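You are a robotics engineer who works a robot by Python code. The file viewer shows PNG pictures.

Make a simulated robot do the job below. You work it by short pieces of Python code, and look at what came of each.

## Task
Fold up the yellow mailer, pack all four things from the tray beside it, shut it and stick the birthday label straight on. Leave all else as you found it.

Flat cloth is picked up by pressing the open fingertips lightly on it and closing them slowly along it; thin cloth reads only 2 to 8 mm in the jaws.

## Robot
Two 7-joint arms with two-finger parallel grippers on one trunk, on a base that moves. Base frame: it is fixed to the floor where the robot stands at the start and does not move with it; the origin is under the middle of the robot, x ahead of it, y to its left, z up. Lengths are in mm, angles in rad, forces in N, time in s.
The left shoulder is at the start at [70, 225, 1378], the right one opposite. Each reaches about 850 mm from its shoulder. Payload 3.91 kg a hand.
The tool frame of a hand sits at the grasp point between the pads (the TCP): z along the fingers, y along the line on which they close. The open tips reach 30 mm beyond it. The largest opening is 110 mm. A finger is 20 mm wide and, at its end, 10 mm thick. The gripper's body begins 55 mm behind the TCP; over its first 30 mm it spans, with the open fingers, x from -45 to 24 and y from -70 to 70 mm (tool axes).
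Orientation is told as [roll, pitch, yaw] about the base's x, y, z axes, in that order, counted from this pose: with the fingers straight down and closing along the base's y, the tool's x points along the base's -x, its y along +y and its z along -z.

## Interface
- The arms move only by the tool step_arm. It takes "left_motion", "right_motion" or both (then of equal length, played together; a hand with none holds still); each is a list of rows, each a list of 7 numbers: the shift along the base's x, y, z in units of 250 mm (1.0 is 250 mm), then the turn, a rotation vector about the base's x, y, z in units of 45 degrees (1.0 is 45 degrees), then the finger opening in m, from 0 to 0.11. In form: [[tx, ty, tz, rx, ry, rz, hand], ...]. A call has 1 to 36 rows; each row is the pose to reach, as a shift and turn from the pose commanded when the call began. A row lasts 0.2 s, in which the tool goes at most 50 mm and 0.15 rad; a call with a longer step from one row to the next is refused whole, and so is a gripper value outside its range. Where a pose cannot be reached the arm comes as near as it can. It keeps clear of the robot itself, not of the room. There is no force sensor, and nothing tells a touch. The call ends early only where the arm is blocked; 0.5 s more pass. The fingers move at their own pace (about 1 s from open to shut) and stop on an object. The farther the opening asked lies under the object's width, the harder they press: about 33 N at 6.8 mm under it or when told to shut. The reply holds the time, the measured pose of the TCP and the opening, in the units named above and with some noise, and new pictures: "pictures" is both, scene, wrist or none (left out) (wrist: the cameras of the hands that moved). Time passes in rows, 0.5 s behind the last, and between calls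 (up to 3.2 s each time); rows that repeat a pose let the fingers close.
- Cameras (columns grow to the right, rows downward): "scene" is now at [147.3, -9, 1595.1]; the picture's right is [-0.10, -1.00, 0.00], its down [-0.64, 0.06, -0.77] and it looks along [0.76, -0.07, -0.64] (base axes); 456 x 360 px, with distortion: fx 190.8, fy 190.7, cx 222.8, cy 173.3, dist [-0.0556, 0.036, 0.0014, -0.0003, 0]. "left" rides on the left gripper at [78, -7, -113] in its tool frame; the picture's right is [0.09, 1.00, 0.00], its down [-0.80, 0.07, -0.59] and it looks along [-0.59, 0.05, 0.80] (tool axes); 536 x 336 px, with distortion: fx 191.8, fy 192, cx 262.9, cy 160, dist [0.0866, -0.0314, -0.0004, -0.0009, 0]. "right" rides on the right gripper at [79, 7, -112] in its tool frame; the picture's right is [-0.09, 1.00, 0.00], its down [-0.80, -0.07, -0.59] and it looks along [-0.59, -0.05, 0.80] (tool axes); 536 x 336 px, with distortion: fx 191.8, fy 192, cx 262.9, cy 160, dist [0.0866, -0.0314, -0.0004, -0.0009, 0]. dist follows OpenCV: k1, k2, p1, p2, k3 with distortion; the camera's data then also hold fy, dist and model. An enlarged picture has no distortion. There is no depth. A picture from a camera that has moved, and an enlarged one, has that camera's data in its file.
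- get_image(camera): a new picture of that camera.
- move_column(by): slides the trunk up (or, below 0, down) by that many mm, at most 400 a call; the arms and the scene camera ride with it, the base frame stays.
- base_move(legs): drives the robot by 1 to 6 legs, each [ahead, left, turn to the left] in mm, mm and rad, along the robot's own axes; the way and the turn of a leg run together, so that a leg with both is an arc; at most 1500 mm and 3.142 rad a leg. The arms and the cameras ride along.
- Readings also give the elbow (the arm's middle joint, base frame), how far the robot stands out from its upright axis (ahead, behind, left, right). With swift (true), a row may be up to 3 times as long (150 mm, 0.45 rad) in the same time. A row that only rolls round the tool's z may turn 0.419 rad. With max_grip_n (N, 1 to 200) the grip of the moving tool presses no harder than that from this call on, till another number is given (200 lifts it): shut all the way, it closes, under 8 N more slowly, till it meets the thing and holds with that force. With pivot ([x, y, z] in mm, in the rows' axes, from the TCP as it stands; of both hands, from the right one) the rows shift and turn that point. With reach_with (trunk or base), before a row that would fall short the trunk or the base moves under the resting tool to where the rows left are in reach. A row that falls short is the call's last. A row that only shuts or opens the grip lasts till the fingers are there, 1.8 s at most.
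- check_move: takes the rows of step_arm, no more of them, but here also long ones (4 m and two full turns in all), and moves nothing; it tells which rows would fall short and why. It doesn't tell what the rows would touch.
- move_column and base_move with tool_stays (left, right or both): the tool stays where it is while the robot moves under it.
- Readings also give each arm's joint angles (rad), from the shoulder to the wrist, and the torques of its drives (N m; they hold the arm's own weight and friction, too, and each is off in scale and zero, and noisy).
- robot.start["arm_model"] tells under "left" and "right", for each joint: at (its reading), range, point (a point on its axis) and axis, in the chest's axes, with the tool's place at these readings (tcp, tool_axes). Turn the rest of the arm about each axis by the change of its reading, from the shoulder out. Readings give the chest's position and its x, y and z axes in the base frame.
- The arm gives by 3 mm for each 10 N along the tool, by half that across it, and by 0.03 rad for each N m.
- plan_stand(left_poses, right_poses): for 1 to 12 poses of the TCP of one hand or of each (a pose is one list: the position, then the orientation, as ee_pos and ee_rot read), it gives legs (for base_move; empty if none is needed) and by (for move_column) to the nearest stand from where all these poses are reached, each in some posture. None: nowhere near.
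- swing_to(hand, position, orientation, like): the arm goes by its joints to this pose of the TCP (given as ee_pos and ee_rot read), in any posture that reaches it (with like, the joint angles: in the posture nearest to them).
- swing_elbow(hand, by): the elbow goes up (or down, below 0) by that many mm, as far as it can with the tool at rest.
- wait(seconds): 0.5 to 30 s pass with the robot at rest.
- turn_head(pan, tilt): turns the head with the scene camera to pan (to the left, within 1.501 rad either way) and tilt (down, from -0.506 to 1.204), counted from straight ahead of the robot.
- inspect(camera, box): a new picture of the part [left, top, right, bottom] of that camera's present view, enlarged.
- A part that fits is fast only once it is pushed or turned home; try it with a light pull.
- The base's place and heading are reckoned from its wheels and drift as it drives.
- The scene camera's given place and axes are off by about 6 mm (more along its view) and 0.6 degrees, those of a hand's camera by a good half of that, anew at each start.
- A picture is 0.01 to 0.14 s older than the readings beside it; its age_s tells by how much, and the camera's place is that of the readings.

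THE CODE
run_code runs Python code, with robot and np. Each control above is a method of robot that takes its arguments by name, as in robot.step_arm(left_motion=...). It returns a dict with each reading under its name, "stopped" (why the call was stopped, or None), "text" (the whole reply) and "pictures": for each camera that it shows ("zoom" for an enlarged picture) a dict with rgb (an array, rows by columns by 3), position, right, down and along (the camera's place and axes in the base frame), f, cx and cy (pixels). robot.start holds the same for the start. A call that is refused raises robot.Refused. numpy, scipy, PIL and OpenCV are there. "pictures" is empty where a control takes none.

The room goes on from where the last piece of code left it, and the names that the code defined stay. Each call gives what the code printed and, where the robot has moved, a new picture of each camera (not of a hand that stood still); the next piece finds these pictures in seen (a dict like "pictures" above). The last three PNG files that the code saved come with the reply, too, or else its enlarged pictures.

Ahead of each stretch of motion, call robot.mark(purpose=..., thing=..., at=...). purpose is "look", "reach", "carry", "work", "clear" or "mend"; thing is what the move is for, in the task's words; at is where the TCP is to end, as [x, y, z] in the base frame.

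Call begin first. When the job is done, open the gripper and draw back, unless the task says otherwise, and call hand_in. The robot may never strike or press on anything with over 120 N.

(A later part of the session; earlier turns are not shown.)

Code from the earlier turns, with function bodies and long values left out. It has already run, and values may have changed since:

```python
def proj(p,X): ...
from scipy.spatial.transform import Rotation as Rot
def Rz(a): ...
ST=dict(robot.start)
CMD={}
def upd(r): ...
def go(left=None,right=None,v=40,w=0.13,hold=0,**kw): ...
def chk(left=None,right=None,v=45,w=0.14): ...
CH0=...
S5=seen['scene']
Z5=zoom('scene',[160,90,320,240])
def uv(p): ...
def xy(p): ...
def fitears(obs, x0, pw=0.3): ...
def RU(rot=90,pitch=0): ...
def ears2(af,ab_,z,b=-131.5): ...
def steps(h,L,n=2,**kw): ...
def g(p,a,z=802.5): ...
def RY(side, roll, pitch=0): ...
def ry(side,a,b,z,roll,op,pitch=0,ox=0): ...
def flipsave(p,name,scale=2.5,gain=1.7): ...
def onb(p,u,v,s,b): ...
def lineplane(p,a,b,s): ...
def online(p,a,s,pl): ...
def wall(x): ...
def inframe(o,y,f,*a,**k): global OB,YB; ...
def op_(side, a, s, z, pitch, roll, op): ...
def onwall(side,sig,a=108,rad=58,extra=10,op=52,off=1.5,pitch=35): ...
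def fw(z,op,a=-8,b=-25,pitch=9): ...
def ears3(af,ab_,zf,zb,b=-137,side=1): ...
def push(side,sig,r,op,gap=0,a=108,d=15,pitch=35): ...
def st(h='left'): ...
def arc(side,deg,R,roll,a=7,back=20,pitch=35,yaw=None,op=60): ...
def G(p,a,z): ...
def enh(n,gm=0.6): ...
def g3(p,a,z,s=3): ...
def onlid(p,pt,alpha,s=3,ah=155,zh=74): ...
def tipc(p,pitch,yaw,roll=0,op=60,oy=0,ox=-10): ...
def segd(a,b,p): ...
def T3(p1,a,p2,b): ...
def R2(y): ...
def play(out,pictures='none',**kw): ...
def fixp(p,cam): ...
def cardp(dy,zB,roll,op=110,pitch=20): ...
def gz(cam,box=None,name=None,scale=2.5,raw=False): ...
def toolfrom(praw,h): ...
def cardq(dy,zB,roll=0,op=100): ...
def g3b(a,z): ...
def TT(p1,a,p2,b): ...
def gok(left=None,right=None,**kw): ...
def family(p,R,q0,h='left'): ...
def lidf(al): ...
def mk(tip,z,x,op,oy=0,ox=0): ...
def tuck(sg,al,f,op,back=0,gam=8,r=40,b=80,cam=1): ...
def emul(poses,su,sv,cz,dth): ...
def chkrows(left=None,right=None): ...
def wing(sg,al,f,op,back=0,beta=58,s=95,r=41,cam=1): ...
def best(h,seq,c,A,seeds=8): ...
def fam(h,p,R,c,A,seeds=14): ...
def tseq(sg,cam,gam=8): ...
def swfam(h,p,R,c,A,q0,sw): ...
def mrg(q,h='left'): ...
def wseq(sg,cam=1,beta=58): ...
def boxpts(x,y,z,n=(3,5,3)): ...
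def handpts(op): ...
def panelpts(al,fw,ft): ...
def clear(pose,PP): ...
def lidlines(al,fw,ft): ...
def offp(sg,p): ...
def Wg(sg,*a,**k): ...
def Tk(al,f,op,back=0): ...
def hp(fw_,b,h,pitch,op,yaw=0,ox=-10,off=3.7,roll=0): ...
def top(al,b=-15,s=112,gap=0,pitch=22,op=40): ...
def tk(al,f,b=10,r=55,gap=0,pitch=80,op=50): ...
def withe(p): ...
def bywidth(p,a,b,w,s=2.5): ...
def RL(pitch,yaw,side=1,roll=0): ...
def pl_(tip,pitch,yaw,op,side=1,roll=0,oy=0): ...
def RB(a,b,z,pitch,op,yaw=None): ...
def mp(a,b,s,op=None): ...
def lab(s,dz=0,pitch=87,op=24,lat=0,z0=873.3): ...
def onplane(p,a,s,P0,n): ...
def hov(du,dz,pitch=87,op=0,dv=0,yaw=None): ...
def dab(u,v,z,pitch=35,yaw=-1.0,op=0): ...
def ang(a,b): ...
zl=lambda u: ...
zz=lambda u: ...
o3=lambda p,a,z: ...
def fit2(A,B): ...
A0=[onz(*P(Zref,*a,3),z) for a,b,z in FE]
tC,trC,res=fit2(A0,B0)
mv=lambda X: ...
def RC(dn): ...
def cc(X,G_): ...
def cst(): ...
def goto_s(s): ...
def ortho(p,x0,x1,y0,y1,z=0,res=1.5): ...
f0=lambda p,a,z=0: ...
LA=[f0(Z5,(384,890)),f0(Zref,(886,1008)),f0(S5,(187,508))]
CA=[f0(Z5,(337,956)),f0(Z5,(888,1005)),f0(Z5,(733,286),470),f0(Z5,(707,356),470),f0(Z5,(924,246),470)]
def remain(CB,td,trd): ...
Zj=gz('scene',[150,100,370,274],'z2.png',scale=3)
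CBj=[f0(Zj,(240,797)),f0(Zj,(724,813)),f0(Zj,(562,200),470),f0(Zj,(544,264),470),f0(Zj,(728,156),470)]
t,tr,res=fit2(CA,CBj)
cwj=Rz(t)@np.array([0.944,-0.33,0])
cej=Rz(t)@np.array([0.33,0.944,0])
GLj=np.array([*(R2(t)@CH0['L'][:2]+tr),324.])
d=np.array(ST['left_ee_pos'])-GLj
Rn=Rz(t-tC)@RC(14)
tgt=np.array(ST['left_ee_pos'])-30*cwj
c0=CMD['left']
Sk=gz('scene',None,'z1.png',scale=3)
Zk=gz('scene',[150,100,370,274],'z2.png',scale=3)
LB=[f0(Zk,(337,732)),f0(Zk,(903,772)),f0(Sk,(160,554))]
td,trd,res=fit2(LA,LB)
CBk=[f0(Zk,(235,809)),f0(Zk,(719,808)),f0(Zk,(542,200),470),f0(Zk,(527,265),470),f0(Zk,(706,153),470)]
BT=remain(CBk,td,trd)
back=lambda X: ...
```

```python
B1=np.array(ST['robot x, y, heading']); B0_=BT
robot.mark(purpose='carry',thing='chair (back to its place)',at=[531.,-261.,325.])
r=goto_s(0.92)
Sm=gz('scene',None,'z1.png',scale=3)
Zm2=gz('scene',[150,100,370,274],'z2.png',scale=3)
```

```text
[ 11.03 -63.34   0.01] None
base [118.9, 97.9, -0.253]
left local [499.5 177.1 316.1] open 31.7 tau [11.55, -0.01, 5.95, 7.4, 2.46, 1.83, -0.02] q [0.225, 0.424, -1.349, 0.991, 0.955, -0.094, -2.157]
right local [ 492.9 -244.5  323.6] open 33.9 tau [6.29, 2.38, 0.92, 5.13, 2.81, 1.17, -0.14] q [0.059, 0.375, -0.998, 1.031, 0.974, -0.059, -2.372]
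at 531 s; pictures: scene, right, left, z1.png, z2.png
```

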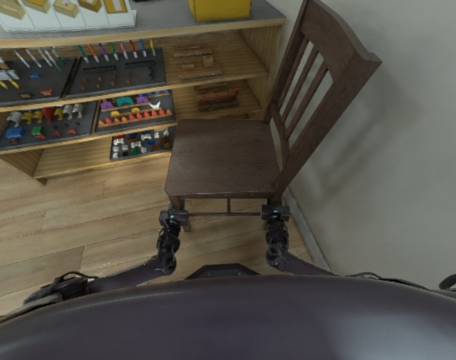

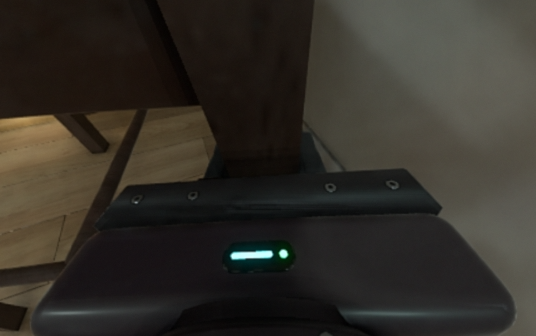

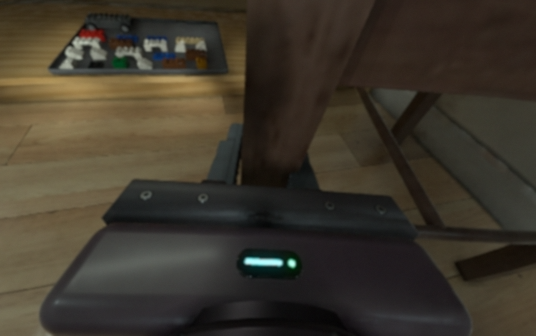

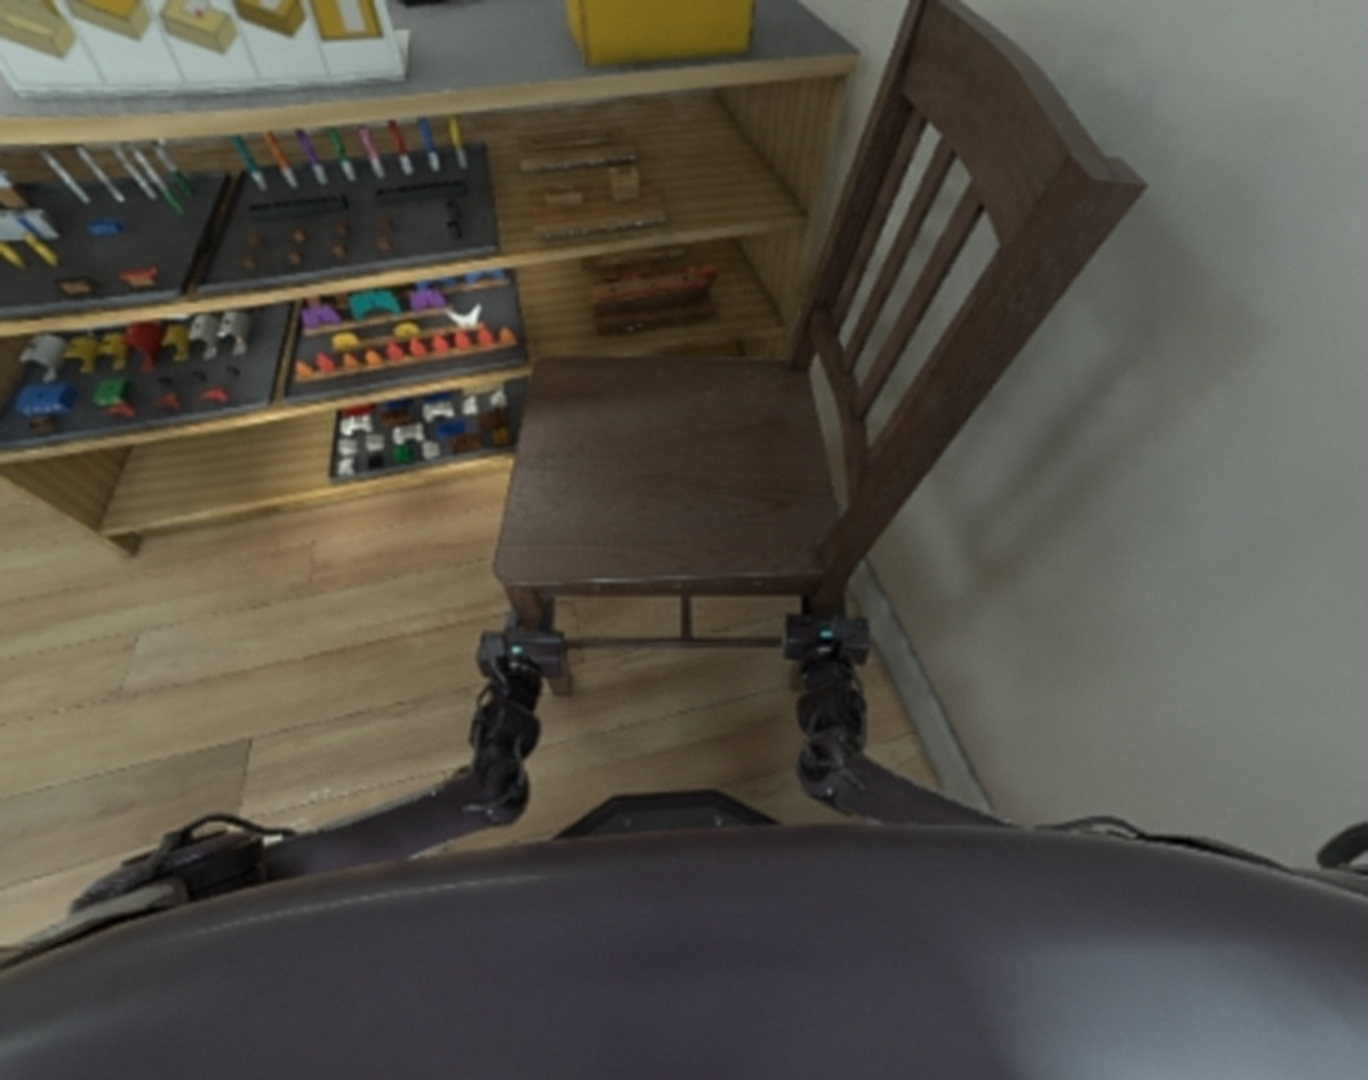

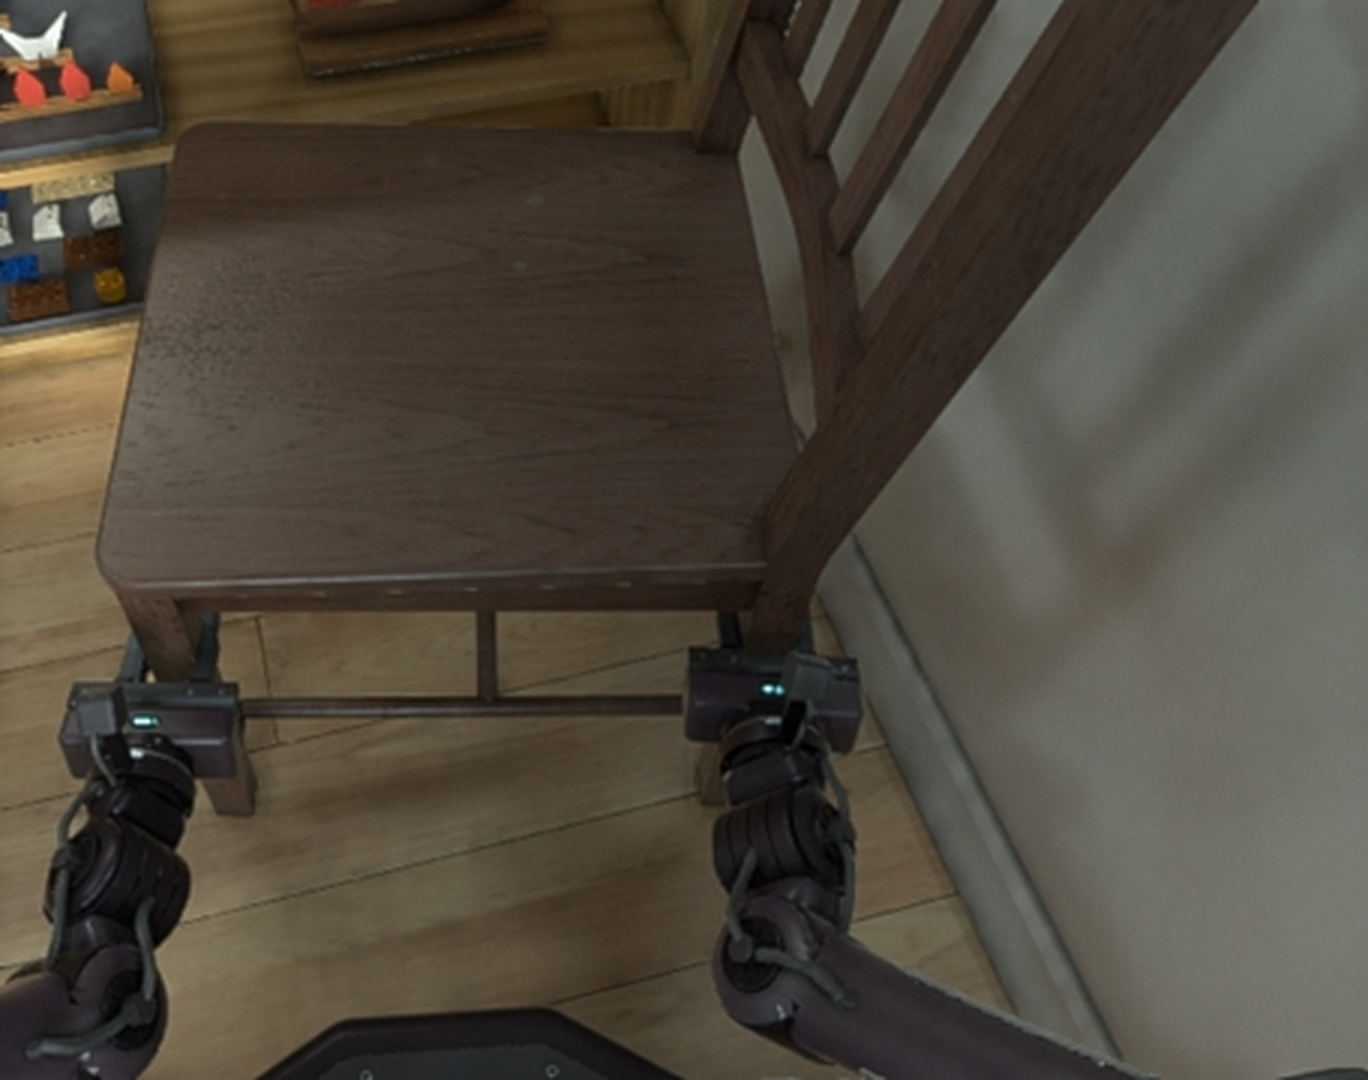

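```python
LA2=[f0(Z5,(384,890)),f0(Z5,(374,748)),f0(Z5,(1088,956)),f0(S5,(187,508))]
LB2=[f0(Zm2,(275,743)),f0(Zm2,(258,617)),f0(Zm2,(886,745)),f0(Sm,(131,557))]
td,trd,res=fit2(LA2,LB2); print('drift',td,trd,res)
CBm=[f0(Zm2,(233,815)),f0(Zm2,(718,805)),f0(Zm2,(535,201),470),f0(Zm2,(521,266),470),f0(Zm2,(694,150),470)]
BT=remain(CBm,td,trd)
t,tr,res=fit2(CA,CBm); cwm=Rz(t)@np.array([0.944,-0.33,0])
if np.linalg.norm(BT[:2]-np.array(ST['robot x, y, heading'][:2]))<30:
    Lo=(CMD['left'][0]-105*cwm+[0,0,25],CMD['left'][1],0.08); Ro=(CMD['right'][0]-110*cwm+[0,0,25],CMD['right'][1],0.08)
    rr=chk(left=[Lo],right=[Ro])
    if 'every row' in rr['text']:
        robot.mark(purpose='clear',thing='chair (let go)',at=[float(x) for x in Ro[0]])
        r=play({'left':[[CMD['left'][0],CMD['left'][1],0.07]],'right':[[CMD['right'][0],CMD['right'][1],0.07]]})
        print(ST['left_opening'],ST['right_opening'])
        if min(ST['left_opening'],ST['right_opening'])>55: r=go(left=[Lo],right=[Ro],v=30)
Zn=gz('scene',[150,100,370,274],'z2.png',scale=3)
```

```text
drift 0.04556918858242294 [ 25.43 -20.09] [2.8 1.4 1.6 3.1]
chair move -0.017 [-1.2 -8.8  0. ] [2.  2.8 0.7 2.  2.4]
3 rows: every row is in reach
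69.6 69.4
at 534 s; pictures: scene, right, left, z2.png
```

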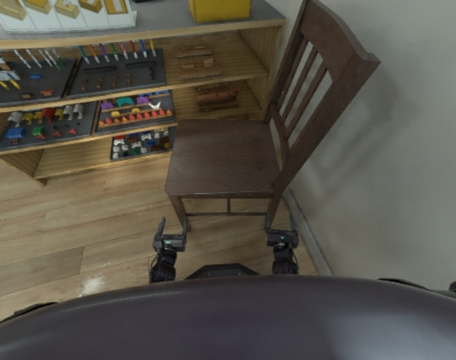

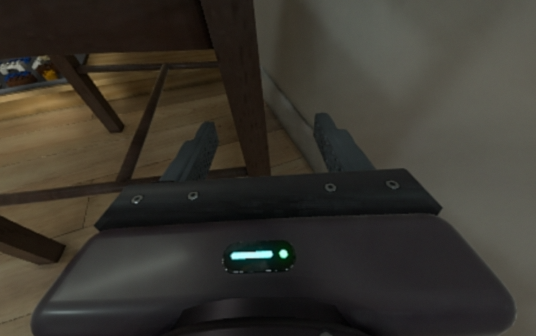

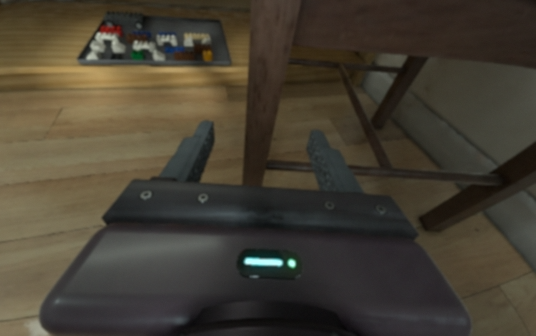

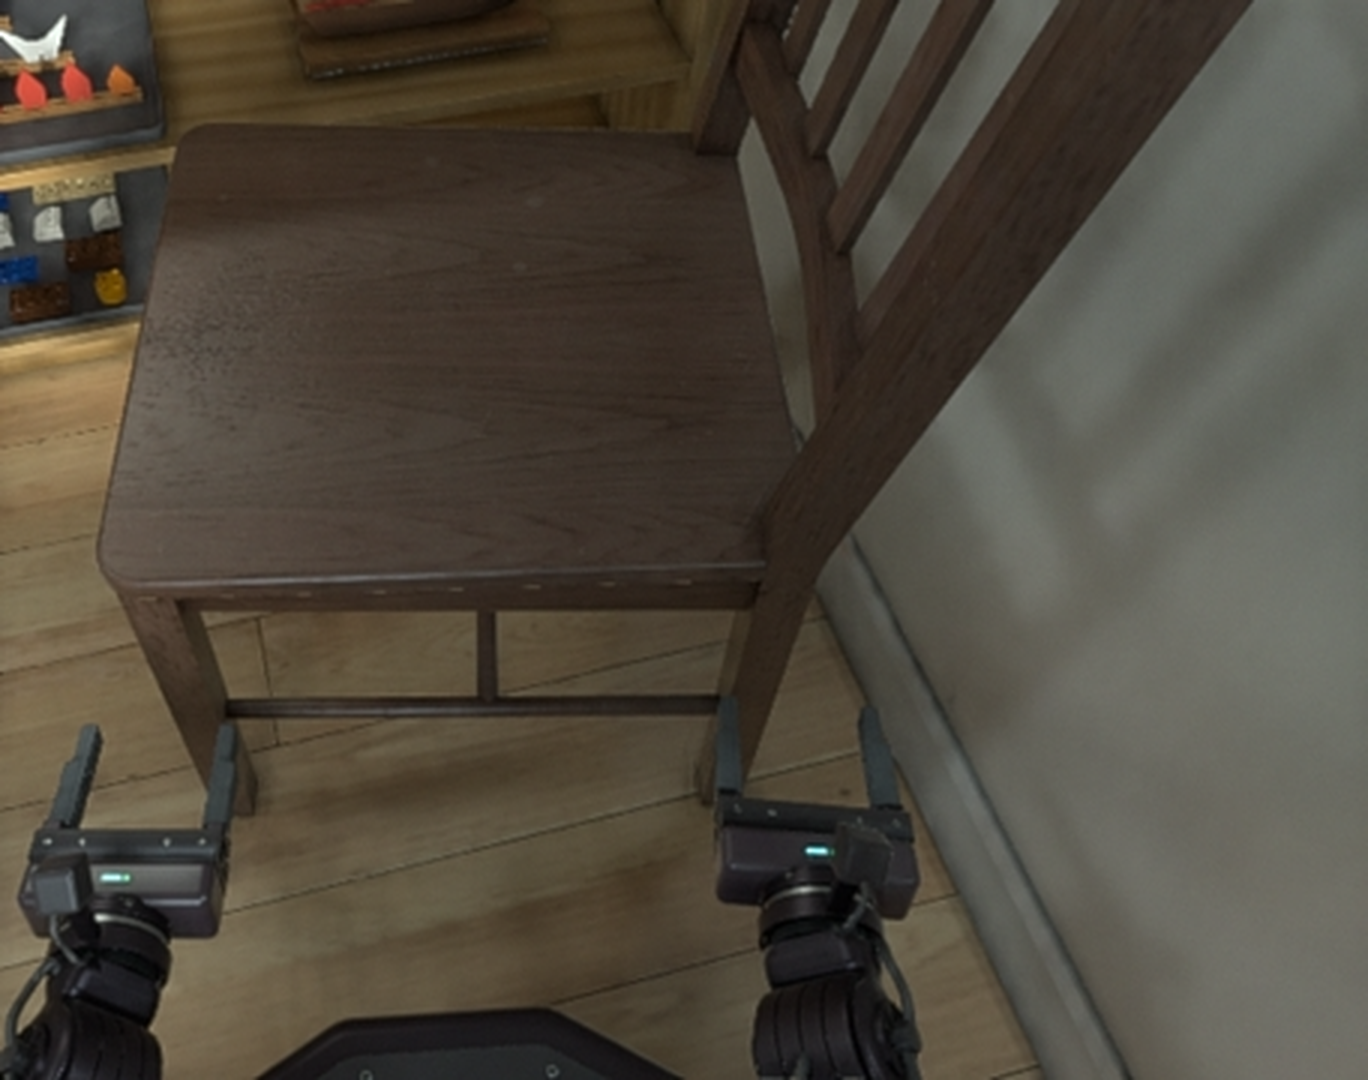

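```python
robot.mark(purpose='look',thing='finished yellow mailer',at=[float(x) for x in ST['right_ee_pos']])
r=upd(robot.turn_head(pan=-0.05,tilt=0.4))
Sf=gz('scene',None,'z1.png',scale=3)
c=proj(Sf,[np.array([*(R2(td)@xy([1235,-142,0])[:2]+trd),850])])[0]; print(c)
z=gz('scene',[int(c[0]-40),int(c[1]-31),int(c[0]+40),int(c[1]+32)],'z2.png',scale=2.5)
```

```text
[216.85 147.29]
at 535 s; pictures: scene, z1.png, z2.png
```

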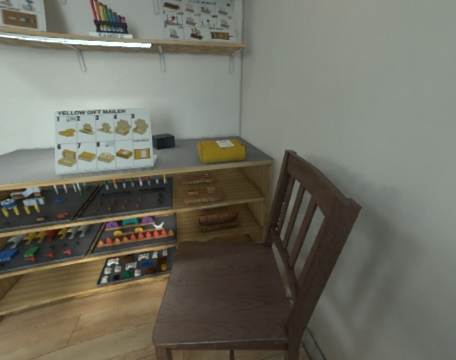

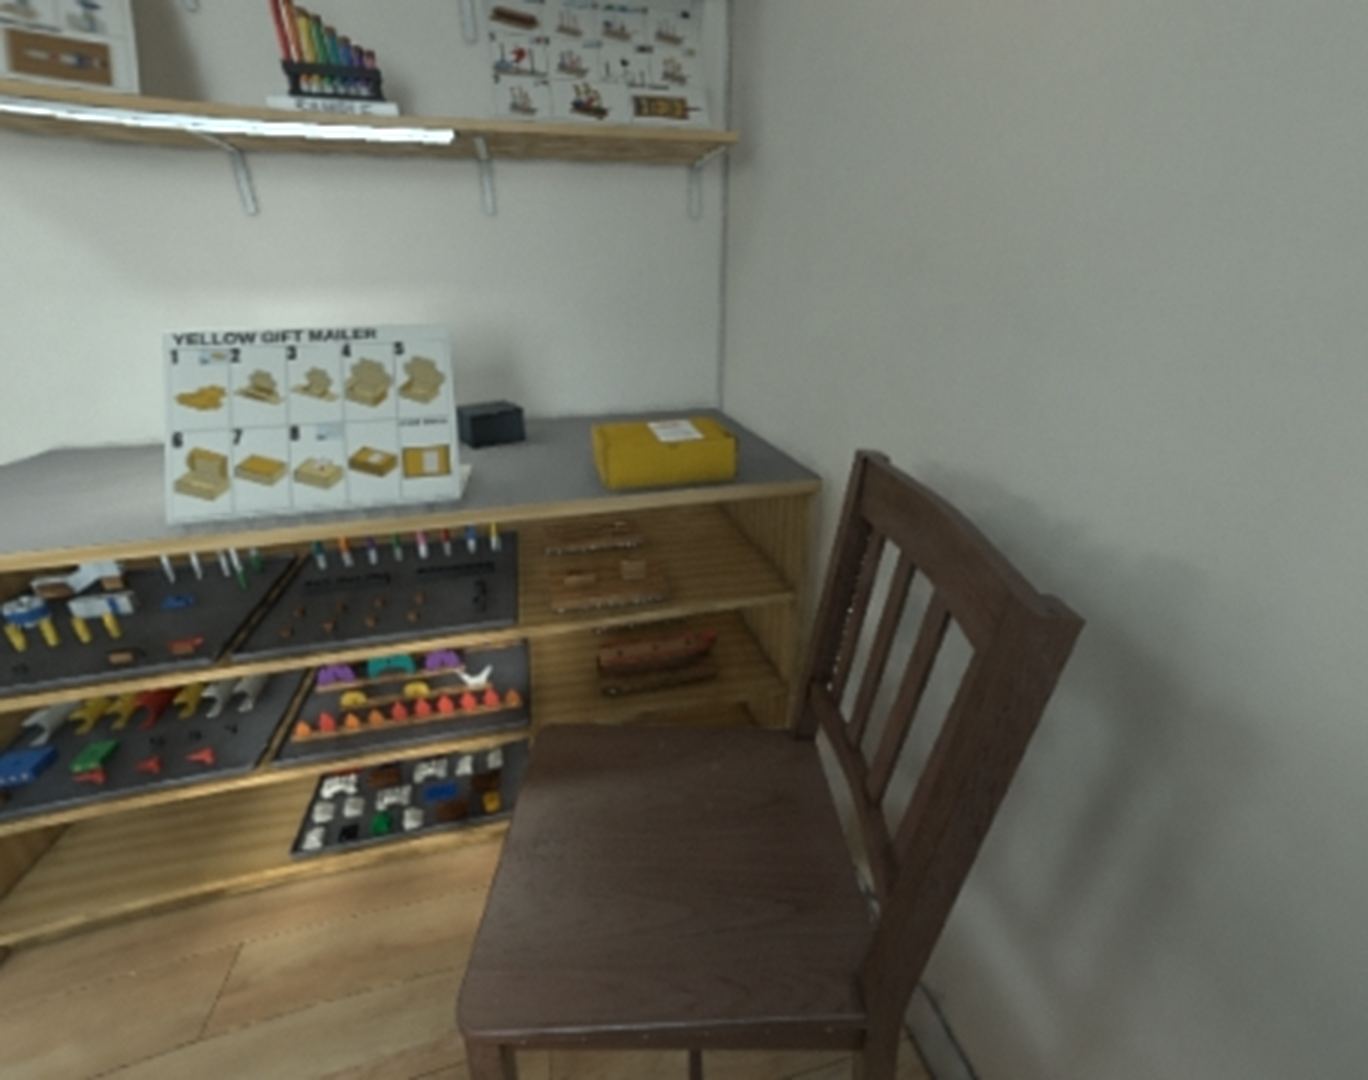

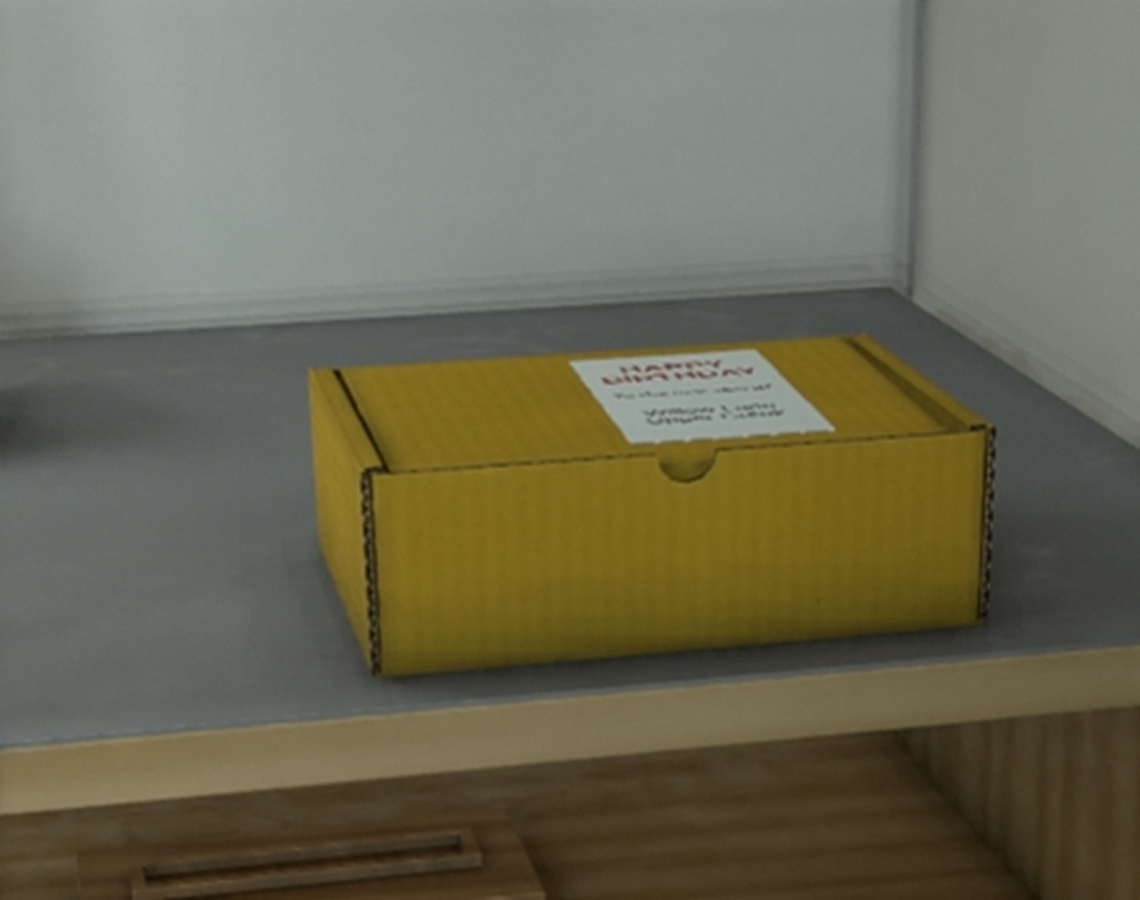

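Request:
hand_in()

```text
Handed in.
```

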